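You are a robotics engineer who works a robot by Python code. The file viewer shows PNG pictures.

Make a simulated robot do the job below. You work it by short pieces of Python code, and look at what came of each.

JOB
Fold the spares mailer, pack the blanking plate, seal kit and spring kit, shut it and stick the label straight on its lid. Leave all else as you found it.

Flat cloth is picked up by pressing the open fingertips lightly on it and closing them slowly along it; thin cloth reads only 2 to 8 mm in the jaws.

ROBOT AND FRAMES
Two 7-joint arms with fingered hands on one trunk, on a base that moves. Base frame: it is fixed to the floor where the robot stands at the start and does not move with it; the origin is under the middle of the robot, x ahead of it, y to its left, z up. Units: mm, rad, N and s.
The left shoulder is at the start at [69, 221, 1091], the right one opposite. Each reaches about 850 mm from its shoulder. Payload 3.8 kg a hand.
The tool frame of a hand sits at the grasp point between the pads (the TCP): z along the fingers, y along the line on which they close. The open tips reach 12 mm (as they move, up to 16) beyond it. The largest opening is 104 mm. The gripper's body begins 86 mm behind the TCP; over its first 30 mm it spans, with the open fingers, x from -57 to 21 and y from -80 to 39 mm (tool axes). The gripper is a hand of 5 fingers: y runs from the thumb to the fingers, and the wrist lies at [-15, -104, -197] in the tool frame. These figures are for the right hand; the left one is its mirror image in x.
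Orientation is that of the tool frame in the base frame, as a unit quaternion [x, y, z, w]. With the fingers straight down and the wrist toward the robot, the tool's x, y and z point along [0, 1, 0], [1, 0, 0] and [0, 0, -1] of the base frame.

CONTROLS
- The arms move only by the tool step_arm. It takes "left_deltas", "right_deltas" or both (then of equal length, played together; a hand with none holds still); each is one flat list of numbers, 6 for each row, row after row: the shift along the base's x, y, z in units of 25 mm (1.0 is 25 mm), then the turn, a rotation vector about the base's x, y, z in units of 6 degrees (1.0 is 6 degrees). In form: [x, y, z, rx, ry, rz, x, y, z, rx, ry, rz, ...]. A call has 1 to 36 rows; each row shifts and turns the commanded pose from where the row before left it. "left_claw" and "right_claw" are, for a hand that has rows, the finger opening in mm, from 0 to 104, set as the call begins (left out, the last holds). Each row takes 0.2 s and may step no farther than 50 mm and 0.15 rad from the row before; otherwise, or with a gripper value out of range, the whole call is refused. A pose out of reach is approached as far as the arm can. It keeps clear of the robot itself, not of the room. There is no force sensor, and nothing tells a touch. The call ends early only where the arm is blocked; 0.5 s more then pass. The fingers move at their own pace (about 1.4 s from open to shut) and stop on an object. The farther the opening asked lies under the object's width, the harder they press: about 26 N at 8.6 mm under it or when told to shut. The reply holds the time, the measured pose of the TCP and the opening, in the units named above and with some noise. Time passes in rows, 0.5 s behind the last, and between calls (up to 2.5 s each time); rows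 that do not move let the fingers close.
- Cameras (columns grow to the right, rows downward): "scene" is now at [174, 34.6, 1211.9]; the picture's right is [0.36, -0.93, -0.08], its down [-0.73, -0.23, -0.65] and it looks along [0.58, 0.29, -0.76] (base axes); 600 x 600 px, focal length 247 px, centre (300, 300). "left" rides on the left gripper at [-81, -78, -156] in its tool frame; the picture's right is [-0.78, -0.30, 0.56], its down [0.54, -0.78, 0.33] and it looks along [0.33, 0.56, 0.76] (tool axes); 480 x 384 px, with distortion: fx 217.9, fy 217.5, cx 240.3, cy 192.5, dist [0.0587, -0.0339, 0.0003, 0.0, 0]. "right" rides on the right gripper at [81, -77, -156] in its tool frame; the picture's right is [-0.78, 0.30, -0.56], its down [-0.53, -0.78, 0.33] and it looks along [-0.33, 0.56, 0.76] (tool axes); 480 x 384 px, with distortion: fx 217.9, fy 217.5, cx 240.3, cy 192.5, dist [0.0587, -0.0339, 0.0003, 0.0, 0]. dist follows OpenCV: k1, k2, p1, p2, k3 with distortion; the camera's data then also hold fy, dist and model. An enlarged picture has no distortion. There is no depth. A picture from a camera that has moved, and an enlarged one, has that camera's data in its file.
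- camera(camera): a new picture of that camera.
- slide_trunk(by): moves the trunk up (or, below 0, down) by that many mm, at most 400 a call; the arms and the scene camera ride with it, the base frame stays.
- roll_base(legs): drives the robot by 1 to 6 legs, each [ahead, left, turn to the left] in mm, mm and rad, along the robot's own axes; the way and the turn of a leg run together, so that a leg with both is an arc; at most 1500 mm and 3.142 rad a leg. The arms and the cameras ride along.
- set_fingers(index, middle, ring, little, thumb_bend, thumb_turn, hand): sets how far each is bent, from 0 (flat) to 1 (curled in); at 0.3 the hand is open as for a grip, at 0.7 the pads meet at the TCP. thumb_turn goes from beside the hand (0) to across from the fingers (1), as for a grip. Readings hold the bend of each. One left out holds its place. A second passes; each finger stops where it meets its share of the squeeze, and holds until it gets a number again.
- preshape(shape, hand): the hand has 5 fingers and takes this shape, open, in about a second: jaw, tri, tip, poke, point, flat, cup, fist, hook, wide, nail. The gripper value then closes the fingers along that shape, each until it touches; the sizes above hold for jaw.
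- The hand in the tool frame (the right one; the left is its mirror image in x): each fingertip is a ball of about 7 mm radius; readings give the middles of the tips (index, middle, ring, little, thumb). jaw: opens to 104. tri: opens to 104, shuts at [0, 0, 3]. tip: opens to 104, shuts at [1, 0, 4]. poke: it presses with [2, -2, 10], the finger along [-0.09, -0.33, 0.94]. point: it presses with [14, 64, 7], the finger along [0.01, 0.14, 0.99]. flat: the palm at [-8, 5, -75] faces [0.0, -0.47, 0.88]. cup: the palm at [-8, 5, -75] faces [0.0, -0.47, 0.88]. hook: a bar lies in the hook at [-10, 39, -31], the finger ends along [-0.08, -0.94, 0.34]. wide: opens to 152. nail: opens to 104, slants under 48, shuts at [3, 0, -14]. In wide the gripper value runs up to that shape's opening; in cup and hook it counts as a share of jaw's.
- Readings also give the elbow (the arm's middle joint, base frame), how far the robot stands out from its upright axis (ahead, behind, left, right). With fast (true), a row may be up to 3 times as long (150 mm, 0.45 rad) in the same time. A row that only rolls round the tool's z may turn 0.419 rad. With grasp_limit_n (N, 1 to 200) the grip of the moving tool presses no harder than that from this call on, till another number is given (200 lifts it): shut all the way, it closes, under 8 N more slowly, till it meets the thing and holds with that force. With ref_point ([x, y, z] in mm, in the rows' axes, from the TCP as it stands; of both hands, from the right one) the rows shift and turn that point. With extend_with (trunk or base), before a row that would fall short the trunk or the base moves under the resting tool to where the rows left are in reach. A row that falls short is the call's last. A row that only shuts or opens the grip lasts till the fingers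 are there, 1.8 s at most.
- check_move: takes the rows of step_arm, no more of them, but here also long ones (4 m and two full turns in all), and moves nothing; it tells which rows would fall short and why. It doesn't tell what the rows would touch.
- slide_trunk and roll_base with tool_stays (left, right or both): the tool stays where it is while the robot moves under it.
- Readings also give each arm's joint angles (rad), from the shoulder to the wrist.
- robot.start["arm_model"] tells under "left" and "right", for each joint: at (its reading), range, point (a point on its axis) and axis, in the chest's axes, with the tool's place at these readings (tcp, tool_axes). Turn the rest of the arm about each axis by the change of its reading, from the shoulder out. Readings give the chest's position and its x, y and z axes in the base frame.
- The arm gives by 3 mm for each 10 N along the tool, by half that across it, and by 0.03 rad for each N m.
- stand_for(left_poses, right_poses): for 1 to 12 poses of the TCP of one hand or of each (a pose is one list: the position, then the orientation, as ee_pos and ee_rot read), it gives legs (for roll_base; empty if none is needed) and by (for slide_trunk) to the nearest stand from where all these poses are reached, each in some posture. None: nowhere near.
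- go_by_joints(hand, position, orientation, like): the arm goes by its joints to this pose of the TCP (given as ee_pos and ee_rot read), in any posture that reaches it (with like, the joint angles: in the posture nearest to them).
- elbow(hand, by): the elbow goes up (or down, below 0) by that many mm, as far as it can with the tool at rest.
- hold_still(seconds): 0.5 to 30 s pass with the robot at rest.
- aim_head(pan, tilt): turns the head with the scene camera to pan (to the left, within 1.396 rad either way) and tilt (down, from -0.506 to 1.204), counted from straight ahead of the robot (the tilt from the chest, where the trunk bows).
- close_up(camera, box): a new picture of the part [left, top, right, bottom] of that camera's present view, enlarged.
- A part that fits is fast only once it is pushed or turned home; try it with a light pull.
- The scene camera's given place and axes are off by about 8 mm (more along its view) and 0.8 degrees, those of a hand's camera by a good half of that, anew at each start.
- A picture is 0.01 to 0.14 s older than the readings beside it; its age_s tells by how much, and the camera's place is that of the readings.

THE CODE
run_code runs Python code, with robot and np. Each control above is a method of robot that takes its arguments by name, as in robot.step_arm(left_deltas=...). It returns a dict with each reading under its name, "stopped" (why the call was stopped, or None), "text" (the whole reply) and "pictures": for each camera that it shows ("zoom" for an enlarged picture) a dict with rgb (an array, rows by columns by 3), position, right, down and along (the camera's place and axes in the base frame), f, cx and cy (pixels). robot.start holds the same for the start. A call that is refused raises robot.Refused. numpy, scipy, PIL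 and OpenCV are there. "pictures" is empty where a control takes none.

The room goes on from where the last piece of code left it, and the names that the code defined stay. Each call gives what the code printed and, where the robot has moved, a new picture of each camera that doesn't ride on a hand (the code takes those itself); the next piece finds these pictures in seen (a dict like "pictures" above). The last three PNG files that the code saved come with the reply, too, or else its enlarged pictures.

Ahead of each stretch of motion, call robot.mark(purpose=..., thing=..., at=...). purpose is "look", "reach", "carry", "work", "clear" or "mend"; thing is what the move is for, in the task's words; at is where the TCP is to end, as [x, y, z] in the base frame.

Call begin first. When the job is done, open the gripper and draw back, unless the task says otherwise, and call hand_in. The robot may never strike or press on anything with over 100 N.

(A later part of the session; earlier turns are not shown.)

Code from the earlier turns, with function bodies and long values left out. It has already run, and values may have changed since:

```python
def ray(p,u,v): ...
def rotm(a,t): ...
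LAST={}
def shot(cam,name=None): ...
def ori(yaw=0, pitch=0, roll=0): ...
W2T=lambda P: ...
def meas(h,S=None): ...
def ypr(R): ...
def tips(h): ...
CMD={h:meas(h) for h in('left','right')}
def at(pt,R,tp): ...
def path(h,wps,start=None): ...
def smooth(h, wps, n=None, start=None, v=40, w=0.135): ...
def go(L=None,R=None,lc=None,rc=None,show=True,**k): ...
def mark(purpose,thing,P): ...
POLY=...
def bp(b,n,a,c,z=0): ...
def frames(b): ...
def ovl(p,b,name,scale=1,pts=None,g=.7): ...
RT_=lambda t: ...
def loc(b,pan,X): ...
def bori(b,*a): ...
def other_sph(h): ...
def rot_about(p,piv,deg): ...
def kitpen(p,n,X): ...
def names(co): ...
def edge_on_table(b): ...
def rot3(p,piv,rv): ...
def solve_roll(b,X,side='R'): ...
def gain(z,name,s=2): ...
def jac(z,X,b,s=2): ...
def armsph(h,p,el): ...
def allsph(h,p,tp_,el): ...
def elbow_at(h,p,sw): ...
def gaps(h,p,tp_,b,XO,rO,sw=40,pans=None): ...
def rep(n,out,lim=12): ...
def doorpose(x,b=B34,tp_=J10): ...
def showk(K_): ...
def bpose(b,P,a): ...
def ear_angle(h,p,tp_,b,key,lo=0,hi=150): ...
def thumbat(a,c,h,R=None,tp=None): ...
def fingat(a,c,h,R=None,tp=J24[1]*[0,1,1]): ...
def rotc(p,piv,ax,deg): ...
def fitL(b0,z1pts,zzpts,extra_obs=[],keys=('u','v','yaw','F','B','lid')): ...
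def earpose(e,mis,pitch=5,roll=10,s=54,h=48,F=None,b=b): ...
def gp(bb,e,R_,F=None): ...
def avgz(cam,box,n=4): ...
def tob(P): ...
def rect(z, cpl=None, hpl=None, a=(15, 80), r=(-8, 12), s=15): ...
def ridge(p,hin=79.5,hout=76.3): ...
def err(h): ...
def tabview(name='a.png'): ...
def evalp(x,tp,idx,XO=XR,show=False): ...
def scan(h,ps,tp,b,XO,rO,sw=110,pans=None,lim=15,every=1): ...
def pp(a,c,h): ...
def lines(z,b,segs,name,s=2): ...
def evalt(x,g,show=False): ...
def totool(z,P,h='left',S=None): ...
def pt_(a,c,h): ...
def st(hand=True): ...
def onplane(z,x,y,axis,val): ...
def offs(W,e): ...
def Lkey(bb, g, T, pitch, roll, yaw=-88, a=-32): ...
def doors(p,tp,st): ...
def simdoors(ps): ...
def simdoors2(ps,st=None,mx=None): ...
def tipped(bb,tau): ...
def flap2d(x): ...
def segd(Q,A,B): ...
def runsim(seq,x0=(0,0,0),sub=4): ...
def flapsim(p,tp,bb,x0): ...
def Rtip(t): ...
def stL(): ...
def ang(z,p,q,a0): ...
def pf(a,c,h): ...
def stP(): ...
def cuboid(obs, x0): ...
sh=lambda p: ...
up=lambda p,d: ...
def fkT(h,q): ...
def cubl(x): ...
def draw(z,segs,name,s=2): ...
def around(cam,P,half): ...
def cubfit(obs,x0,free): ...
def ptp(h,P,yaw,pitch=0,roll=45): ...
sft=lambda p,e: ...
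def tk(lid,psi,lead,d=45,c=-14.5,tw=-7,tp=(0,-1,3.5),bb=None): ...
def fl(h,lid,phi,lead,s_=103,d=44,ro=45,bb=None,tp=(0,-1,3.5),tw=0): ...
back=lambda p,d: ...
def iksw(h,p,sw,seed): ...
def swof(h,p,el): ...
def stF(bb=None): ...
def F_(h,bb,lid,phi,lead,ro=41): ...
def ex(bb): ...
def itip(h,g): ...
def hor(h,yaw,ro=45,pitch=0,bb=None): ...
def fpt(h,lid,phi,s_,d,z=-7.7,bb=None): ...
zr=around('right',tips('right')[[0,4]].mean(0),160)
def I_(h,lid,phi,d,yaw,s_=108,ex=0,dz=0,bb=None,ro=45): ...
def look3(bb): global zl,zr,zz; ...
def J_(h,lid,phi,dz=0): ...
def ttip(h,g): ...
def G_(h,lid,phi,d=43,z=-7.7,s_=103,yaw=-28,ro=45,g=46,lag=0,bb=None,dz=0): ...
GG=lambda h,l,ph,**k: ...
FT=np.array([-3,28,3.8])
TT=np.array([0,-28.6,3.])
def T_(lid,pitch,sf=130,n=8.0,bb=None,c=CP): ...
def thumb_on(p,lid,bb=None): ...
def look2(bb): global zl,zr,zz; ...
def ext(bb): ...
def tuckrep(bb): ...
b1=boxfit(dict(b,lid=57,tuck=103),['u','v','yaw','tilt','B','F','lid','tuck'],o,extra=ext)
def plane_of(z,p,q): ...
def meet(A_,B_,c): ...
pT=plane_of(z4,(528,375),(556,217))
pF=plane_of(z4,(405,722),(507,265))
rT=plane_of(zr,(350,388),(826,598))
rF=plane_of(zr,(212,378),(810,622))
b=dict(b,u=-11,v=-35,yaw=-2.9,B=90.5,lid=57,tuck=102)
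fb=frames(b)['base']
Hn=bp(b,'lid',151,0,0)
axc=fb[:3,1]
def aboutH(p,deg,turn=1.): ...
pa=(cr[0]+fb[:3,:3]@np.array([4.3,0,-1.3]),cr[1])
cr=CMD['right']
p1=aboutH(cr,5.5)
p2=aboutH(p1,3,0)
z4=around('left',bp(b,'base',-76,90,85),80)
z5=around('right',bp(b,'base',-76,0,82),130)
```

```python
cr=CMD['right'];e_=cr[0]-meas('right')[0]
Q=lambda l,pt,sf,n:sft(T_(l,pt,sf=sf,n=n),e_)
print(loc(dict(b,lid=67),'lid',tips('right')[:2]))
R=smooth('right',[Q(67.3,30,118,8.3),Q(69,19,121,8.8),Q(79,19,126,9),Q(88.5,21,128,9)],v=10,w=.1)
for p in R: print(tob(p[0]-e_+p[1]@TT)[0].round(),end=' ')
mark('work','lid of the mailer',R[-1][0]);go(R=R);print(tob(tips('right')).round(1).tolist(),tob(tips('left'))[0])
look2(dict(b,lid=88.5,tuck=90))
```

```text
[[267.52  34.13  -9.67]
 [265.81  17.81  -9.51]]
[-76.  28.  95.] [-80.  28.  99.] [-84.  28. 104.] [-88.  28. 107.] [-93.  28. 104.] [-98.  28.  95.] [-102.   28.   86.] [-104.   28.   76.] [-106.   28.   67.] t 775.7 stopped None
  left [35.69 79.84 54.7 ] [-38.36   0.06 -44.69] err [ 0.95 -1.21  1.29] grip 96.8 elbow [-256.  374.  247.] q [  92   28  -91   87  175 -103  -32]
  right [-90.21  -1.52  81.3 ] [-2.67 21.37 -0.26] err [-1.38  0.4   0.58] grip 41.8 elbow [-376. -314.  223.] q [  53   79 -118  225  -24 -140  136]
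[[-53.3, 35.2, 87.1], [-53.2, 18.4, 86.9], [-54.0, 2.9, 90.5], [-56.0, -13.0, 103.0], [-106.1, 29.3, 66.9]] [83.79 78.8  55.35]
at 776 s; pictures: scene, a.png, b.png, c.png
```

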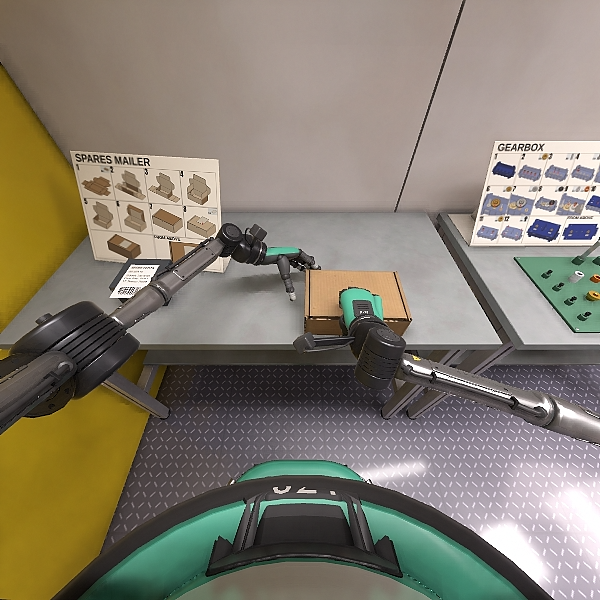

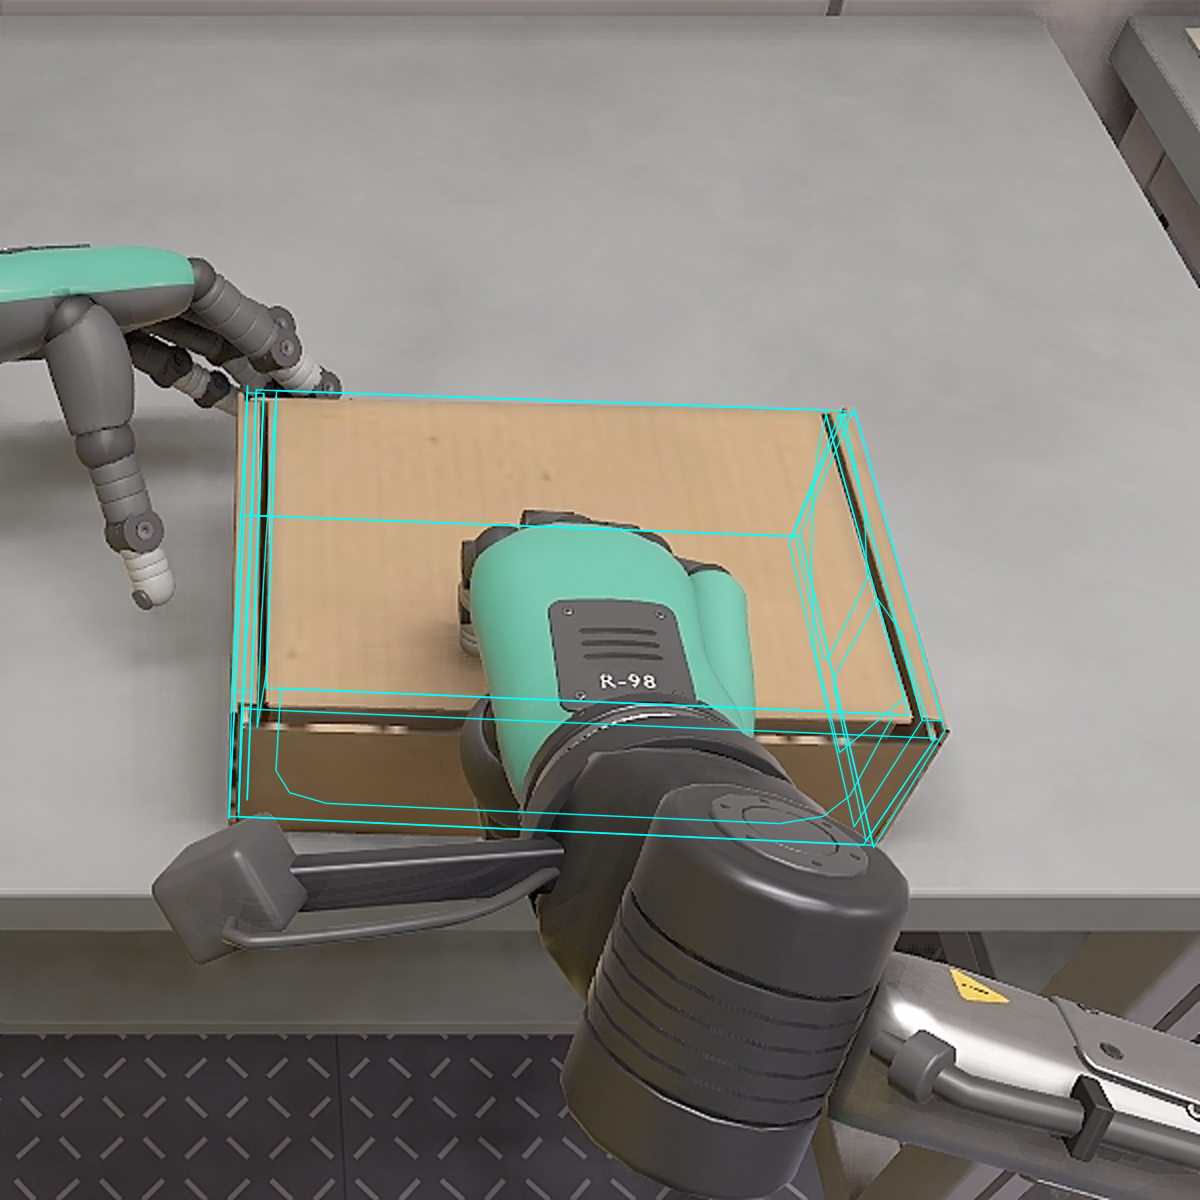

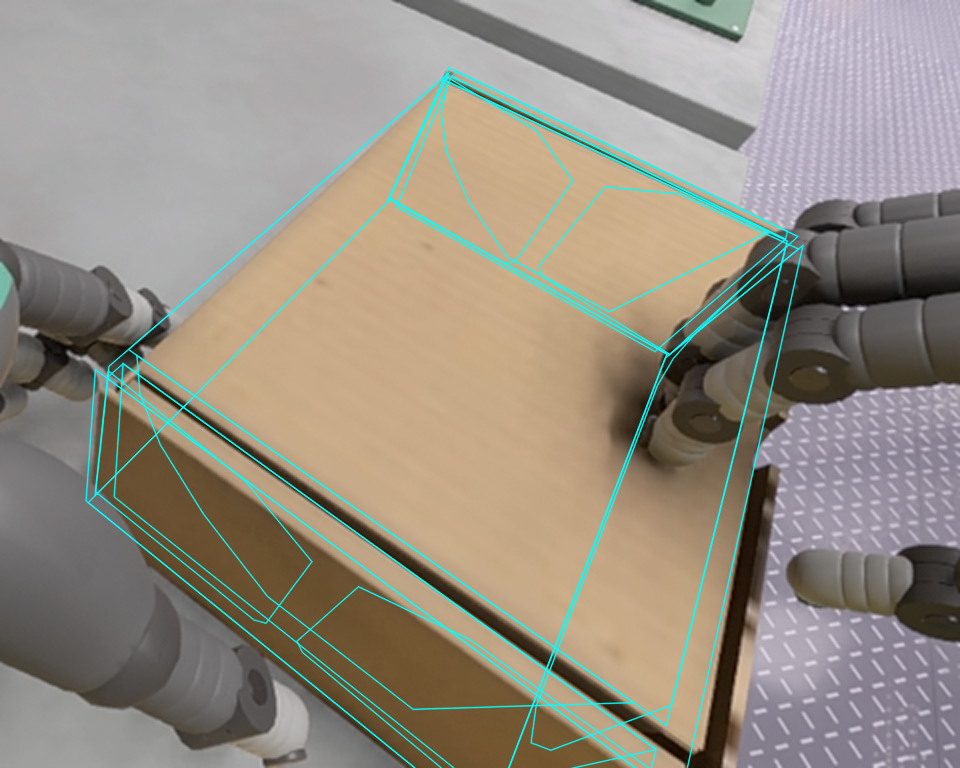

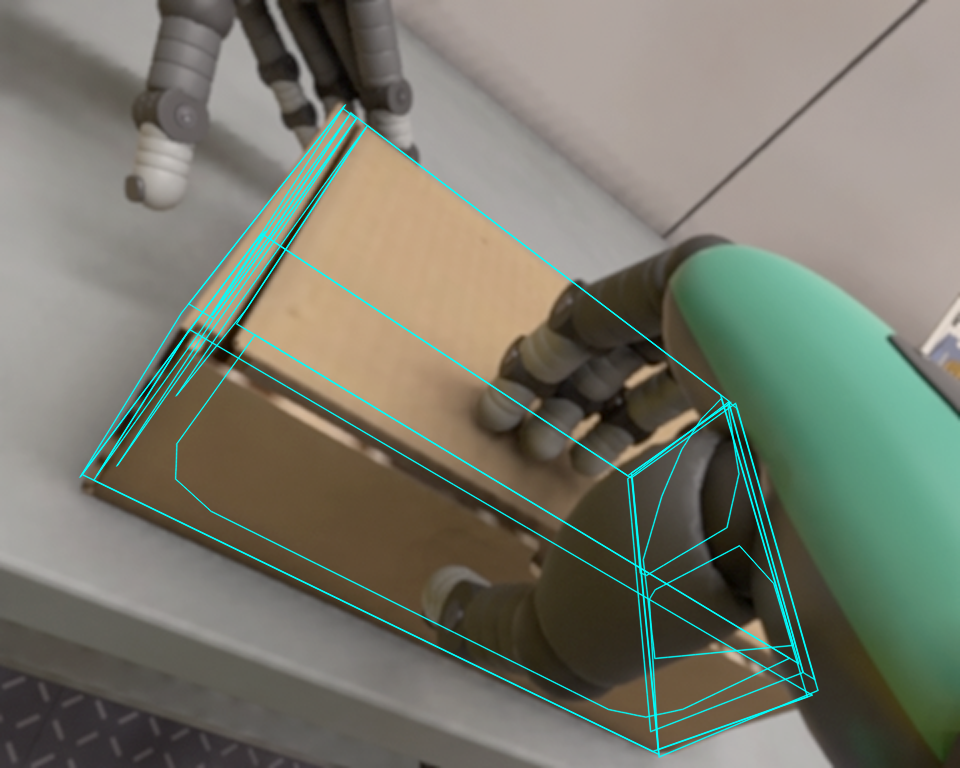

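```python
cr=CMD['right'];go(R=path('right',[(*up(cr,-5),2)]));print(tob(tips('right')).round(1).tolist())
z4=around('left',bp(b,'base',-60,100,76),60);gain(z4,'a.png');z5=around('right',bp(b,'base',-72,100,76),50);gain(z5,'c.png')
```

```text
t 776.6 stopped None
  left [35.47 80.13 54.7 ] [-38.32   0.15 -44.75] err [ 0.73 -0.93  1.29] grip 96.8 elbow [-256.  374.  247.] q [  92   28  -91   87  175 -103  -32]
  right [-89.58  -1.84  77.1 ] [-2.8  21.35 -0.39] err [-0.75  0.07  1.38] grip 40.9 elbow [-382. -315.  224.] q [  52   79 -118  224  -25 -139  137]
[[-52.6, 34.9, 82.9], [-53.4, 18.5, 82.1], [-53.4, 2.6, 86.3], [-55.5, -13.3, 98.9], [-105.5, 29.1, 62.7]]
at 777 s; pictures: scene, a.png, c.png
```

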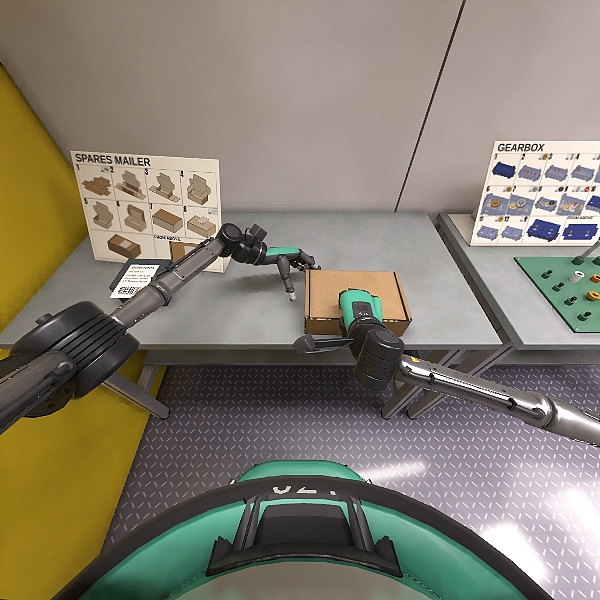

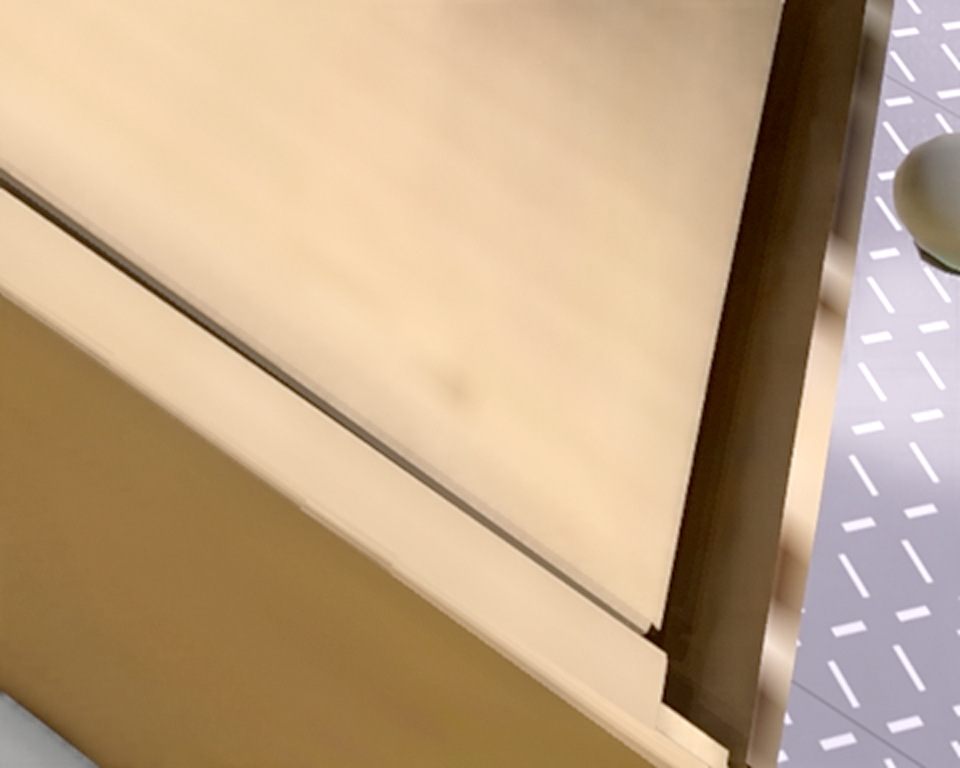

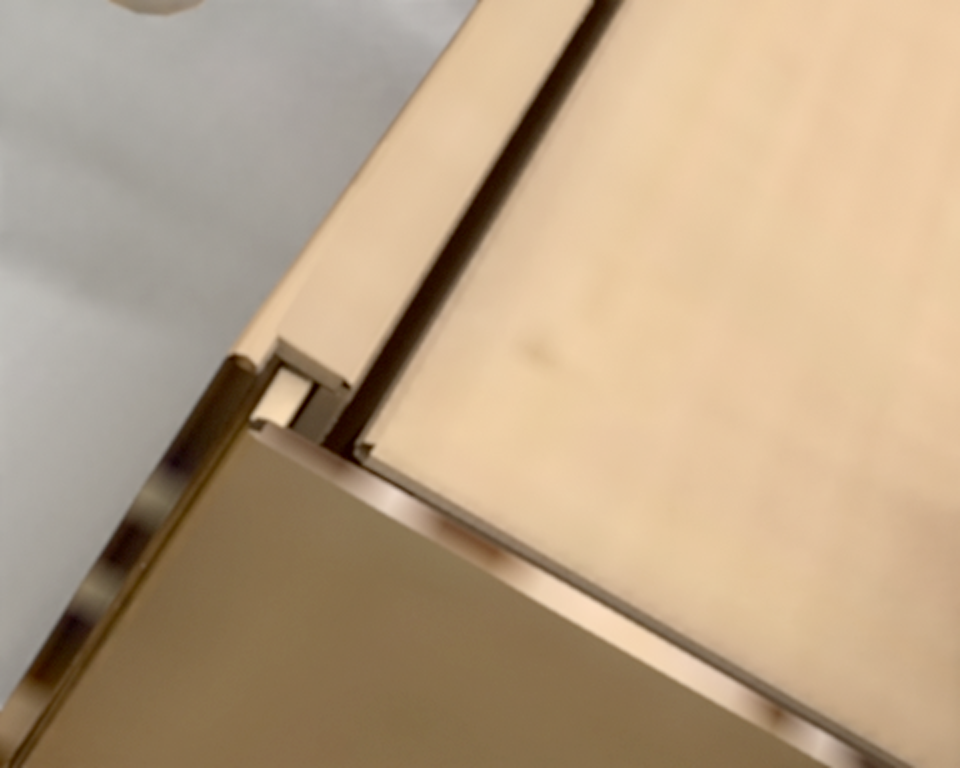

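```python
cr=CMD['right'];pu=(cr[0]+[-10,-10,55],cr[1]);mark('clear','lid of the mailer',pu[0]);go(R=path('right',[(*up(cr,8),1),(*pu,2)]))
z4=around('left',bp(b,'base',-60,100,76),60);gain(z4,'a.png');z5=around('right',bp(b,'base',-72,100,76),50);gain(z5,'c.png')
zz=avgz('scene',[270,230,430,390],3);gain(zz,'b.png')
```

```text
t 777.7 stopped None
  left [35.79 79.81 54.5 ] [-38.36   0.06 -44.69] err [ 1.04 -1.25  1.09] grip 96.8 elbow [-256.  374.  247.] q [  92   28  -91   87  175 -103  -32]
  right [-98.5  -13.05 130.4 ] [-2.94 21.04 -0.16] err [ 0.33 -1.14 -0.32] grip 42.1 elbow [-378. -327.  238.] q [  55   84 -109  239  -14 -149  130]
at 778 s; pictures: scene, a.png, c.png, b.png
```

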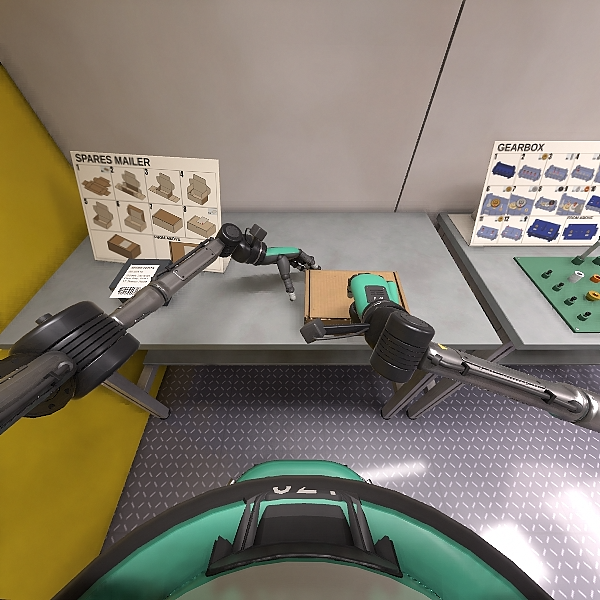

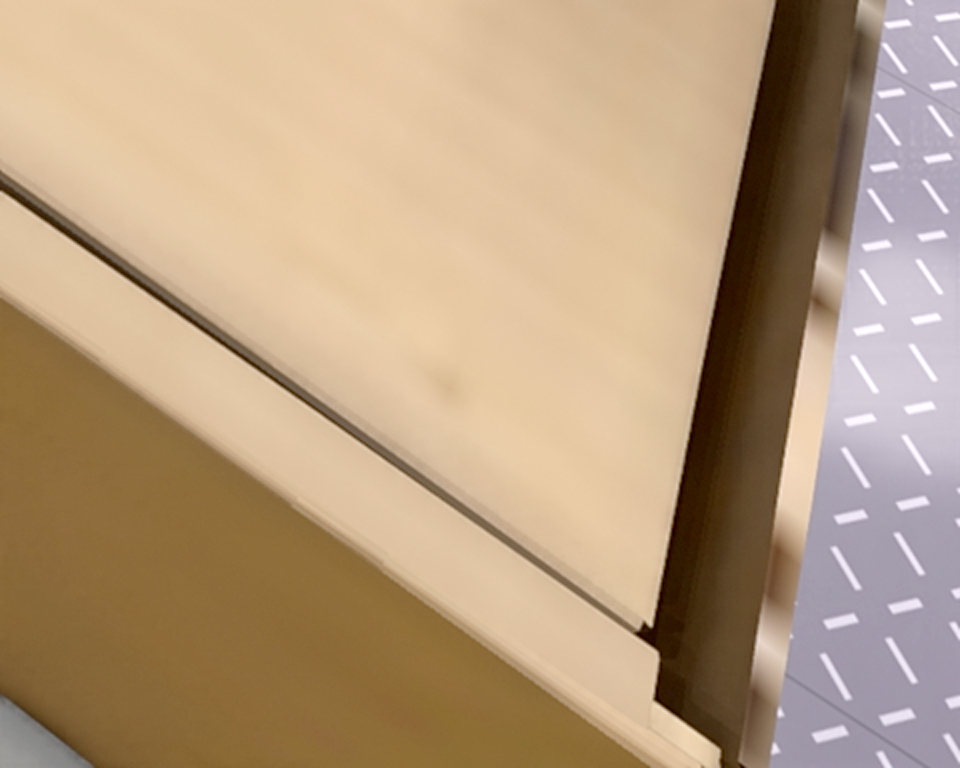

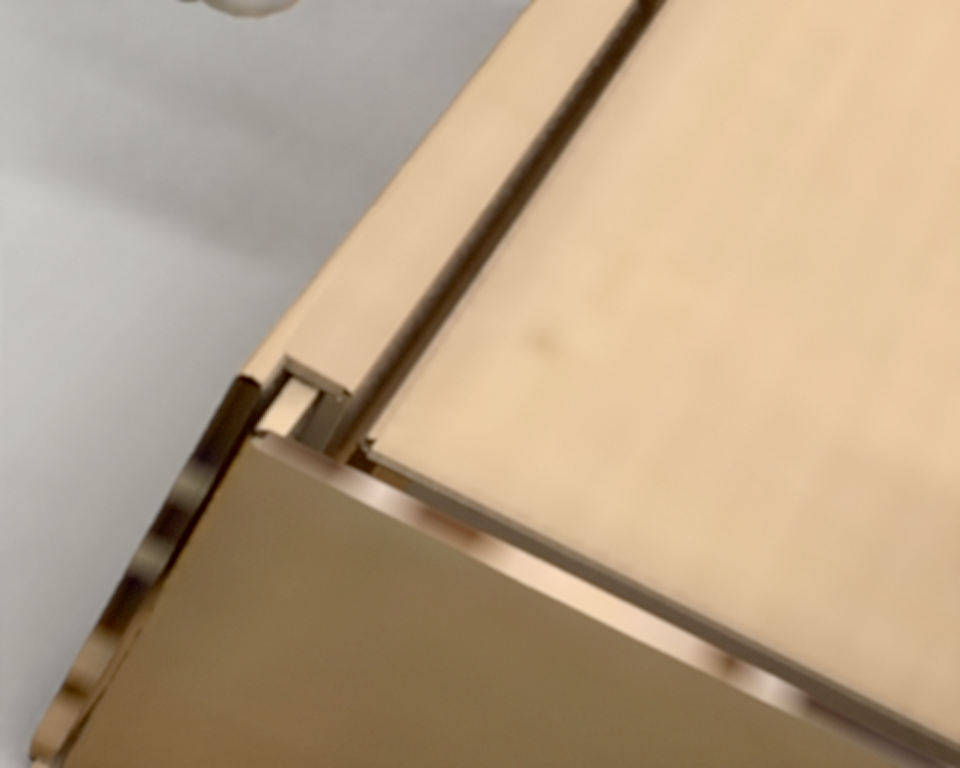

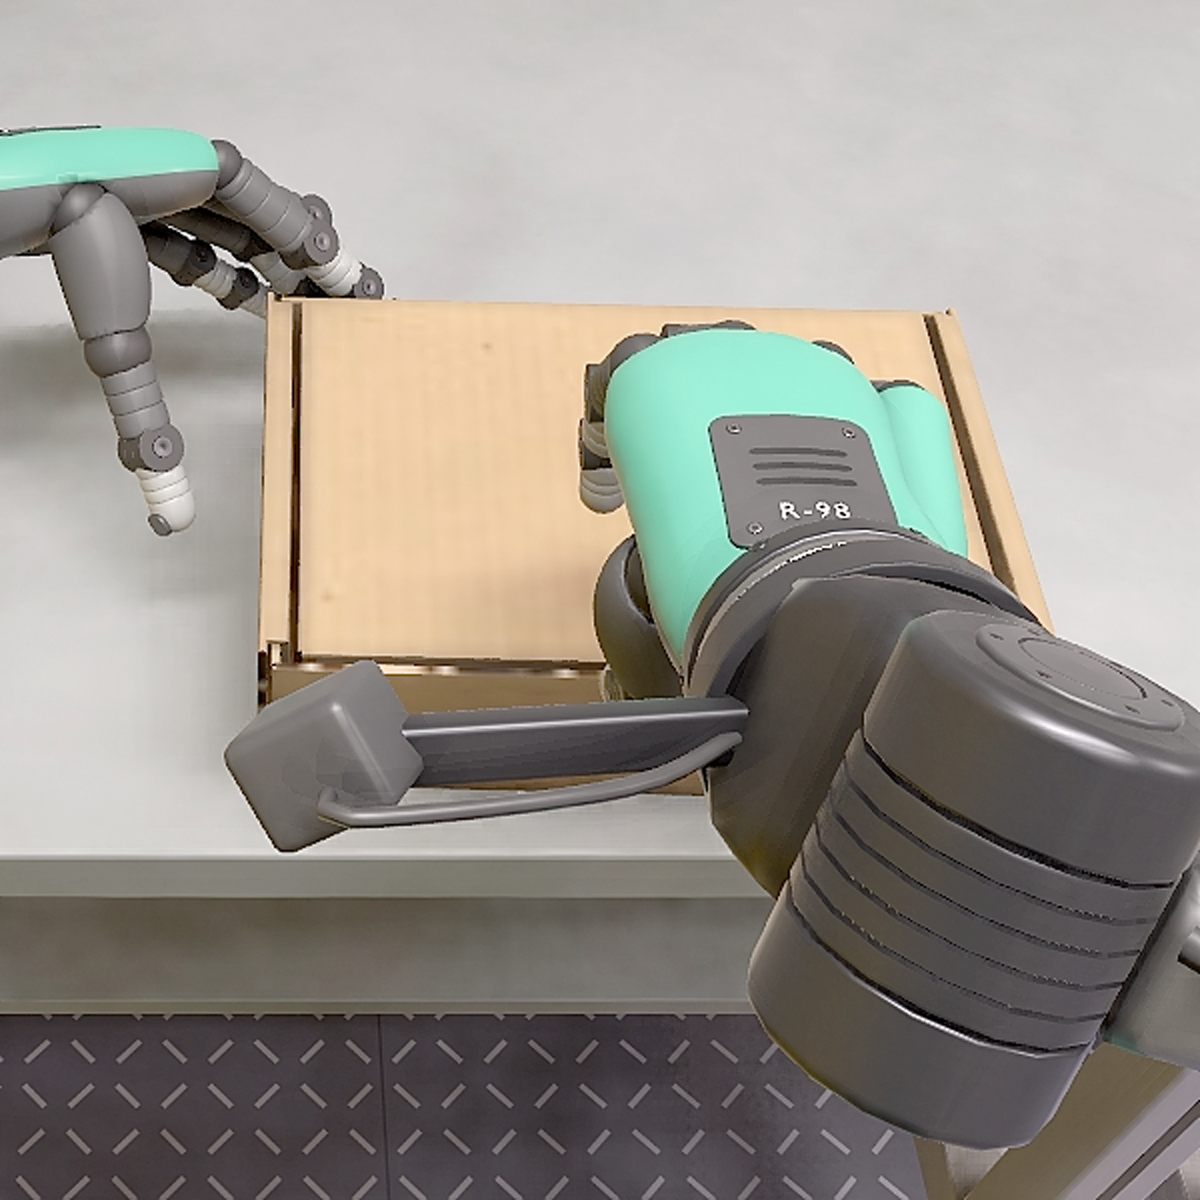

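```python
b.update(u=-13.5,lid=90.5,tuck=90);fb=frames(b)['base'];Mi=np.linalg.inv(fb)
Rlb=ori(0,72,0);Plb=at([-19,517,74],Rlb,[0,0,4]);pre=(Plb[0]+[-55,0,6],Rlb)
Pbox=at(bp(b,'base',-45,-19,100),bori(b,0,72,0),[0,0,4])
for sw in(20,45,70):
    q,el=iksw('left',pre,sw,[.3,.7,-.5,1.5,.3,.9,0]);q2,el2=iksw('left',Pbox,sw,[.5,.1,-.9,1.3,1.2,1.2,-1]);print(sw,np.round(q*100),el.round(),np.round(q2*100),el2.round())
q0=np.array(LAST['left_joint angles']);q1,_=iksw('left',pre,40,[.3,.7,-.5,1.5,.3,.9,0])
for t in np.linspace(0,1,6):
    p,el=fkT('left',q0+(q1-q0)*t);print('   ',round(t,1),p[0].round(),ypr(p[1]).round(),el.round())
```

```text
20 [-38.  26.  40. 160. -19.  70.  61.] [-580.  403.  150.] [  14.  -14. -102.  128.  113.  107. -123.] [-448.  249.  134.]
45 [-48.  58.  16. 160.  47.  74.  17.] [-586.  479.  192.] [  39.   -4. -134.  128.  151.  130. -129.] [-385.  276.  146.]
70 [-48.  91. -13. 160.  99.  94. -13.] [-558.  543.  243.] [  67.   -2. -168.  128.  187.  155. -126.] [-324.  280.  178.]
    0.0 [34. 80. 55.] [-38.  -0. -45.] [-258.  373.  249.]
    0.2 [ 67. 128. -12.] [-16.   6. -41.] [-312.  391.  197.]
    0.4 [ 81. 229. -51.] [  4.  16. -36.] [-377.  409.  163.]
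    0.6 [ 60. 357. -50.] [ 20.  32. -32.] [-449.  428.  149.]
    0.8 [  2. 468.   0.] [ 25.  52. -26.] [-521.  447.  155.]
    1.0 [-77. 517.  81.] [-0. 72.  0.] [-588.  465.  182.]
at 778 s; pictures: none, as the robot has not moved
```

```python
import time
zs=shot('scene');gain(zs,'a.png',2)
zl=shot('left');gain(zl,'b.png',2)
zr=shot('right');gain(zr,'c.png',2)
```

```text
at 778 s; pictures: a.png, b.png, c.png
```

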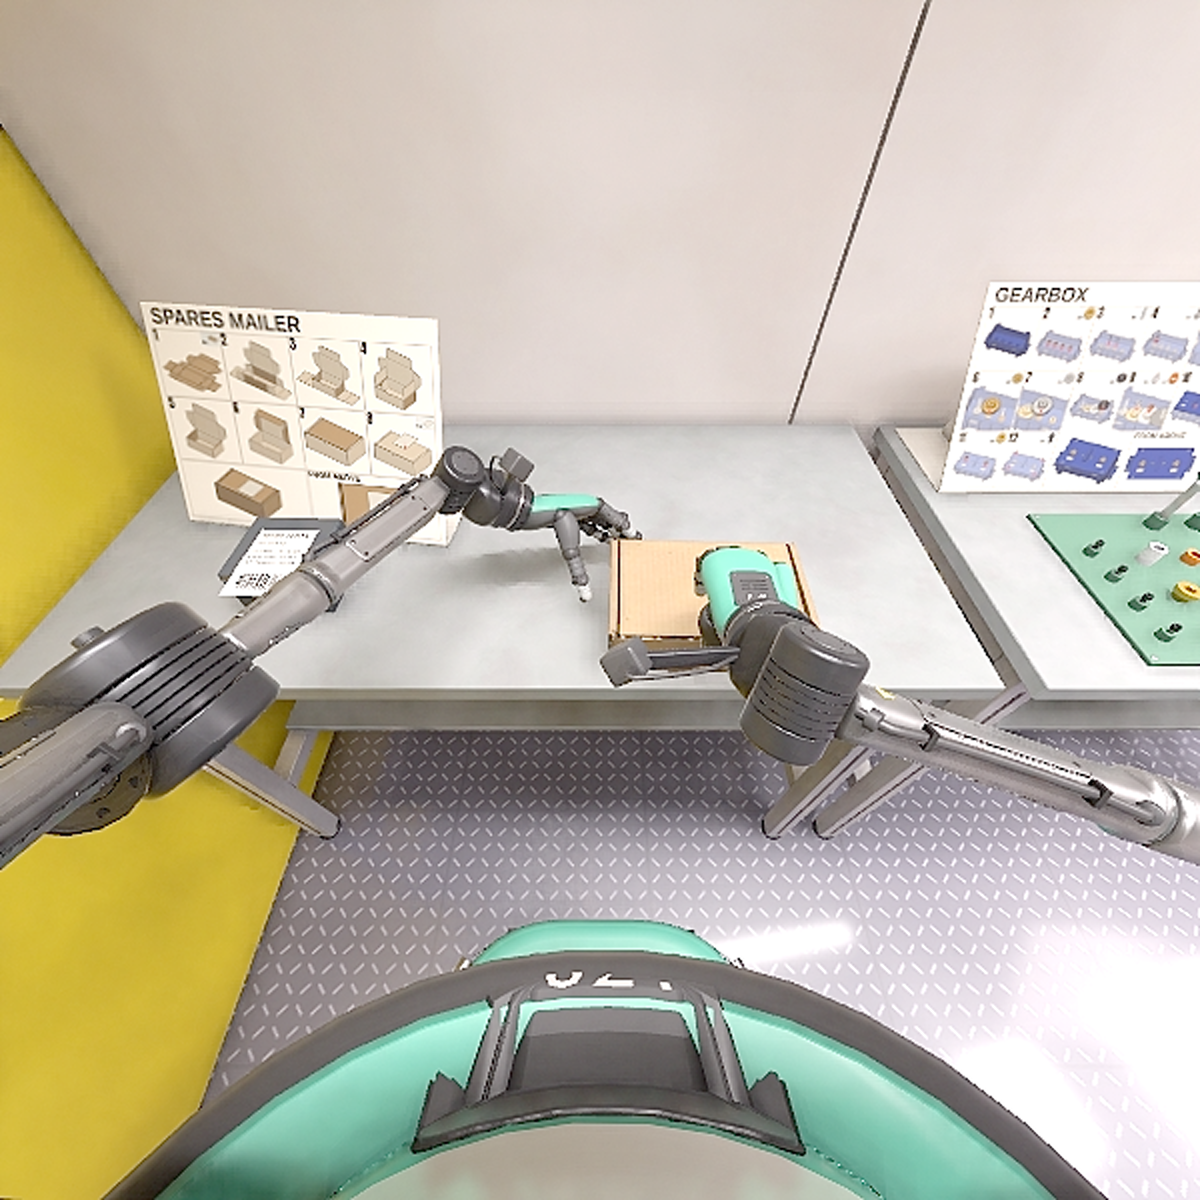

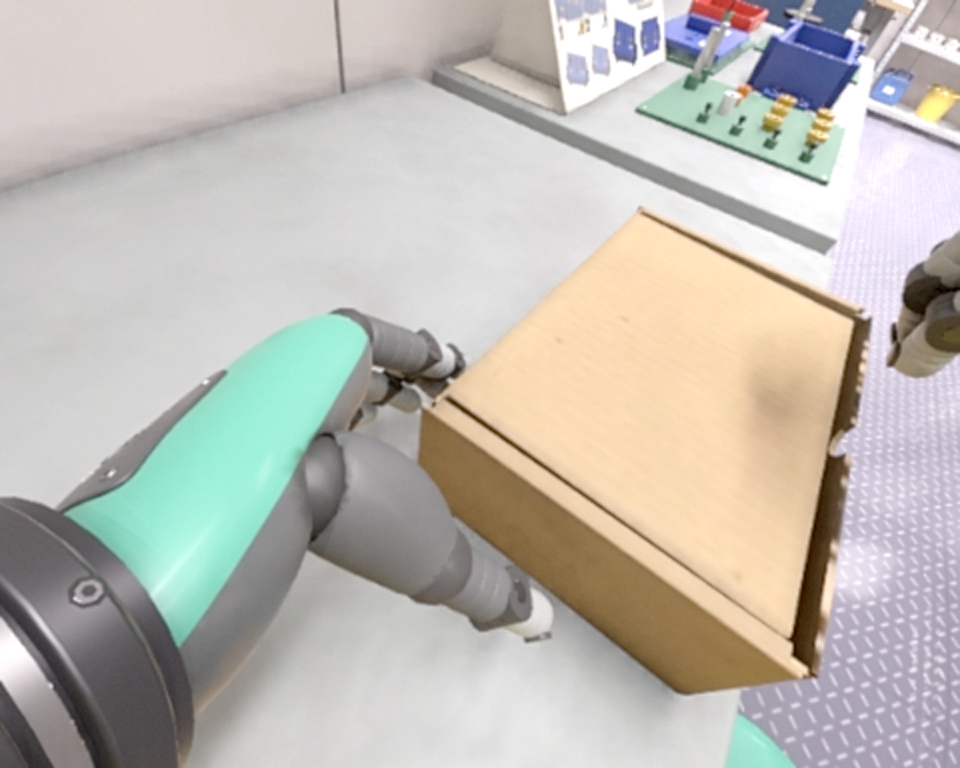

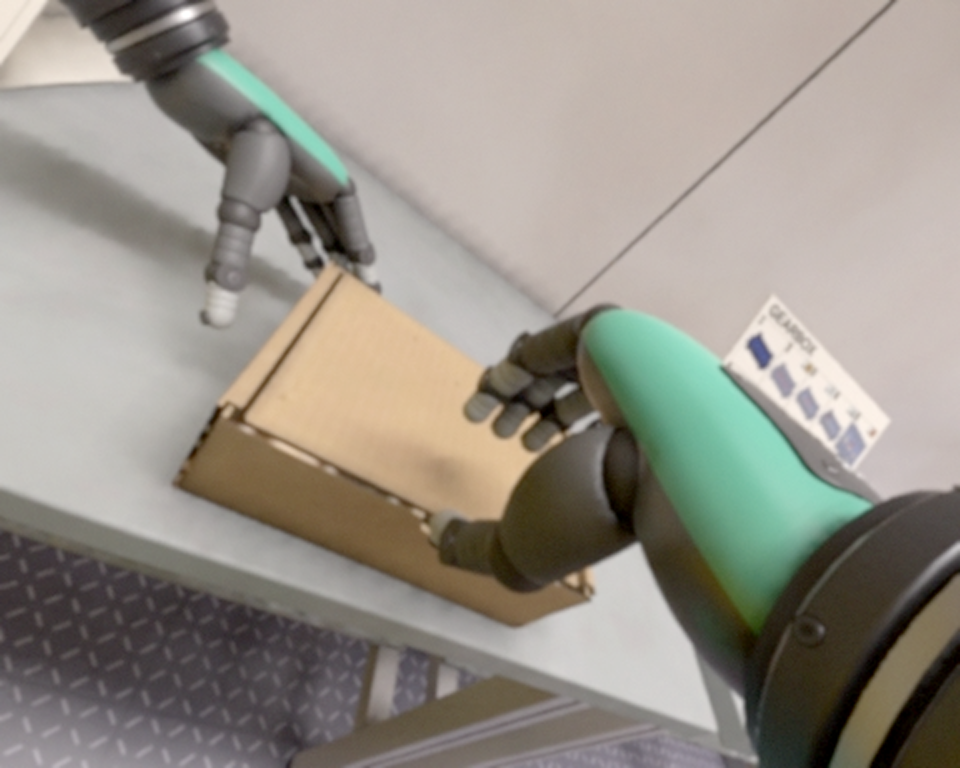

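```python
zz=avgz('scene',[290,240,430,380],4);ovl(zz,b,'a.png',2)
zl=avgz('left',[190,80,470,384-20],4);ovl(zl,b,'b.png',2)
zr=avgz('right',[70,110,330,330],4);ovl(zr,b,'c.png',2)
print(zz['rgb'].shape,zl['rgb'].shape,zr['rgb'].shape)
print(POLY)
```

```text
(600, 600, 3) (384, 480, 3) (384, 480, 3)
{'base': [(-76, -119), (-76, 119), (76, 119), (76, -119)], 'F': [(-76, -115.5), (-76, 115.5), (-151, 115.5), (-151, -115.5)], 'B': [(76, -115.5), (76, 115.5), (151, 115.5), (151, -115.5)], 'lid': [(151, -107.5), (151, 107.5), (299, 107.5), (299, -107.5)], 'tuck': [(299, -102.5), (299, 102.5), (348, 102.5), (362, 97), (368, 83), (368, -83), (362, -97), (348, -102.5)], 'dL': [(154, 107.5), (157, 122), (167, 138), (187, 156), (216, 173.5), (268, 173.5), (292, 107.5)], 'eBL': [(79, 115.5), (79, 183), (83, 186.5), (133, 186.5), (145.5, 162), (149, 115.5)], 'eFL': [(-79, 115.5), (-79, 183), (-83, 186.5), (-133, 186.5), (-145.5, 162), (-149, 115.5)], 'oL': [(-77, 119), (-77, 194.5), (77, 194.5), (77, 119)], 'sL': [(-73, 194.5), (-73, 201), (73, 201), (73, 194.5)], 'iL': [(-73, 201), (-70, 274), (70, 274), (73, 201)], 'dR': [(154, -107.5), (157, -122), (167, -138), (187, -156), (216, -173.5), (268, -173.5), (292, -107.5)], 'eBR': [(79, -115.5), (79, -183), (83, -186.5), (133, -186.5), (145.5, -162), (149, -115.5)], 'eFR': [(-79, -115.5), (-79, -183), (-83, -186.5), (-133, -186.5), (-145.5, -162), (-149, -115.5)], 'oR': [(-77, -119), (-77, -194.5), (77, -194.5), (77, -119)], 'sR': [(-73, -194.5), (-73, -201), (73, -201), (73, -194.5)], 'iR': [(-73, -201), (-70, -274), (70, -274), (73, -201)]}
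at 778 s; pictures: a.png, b.png, c.png
```

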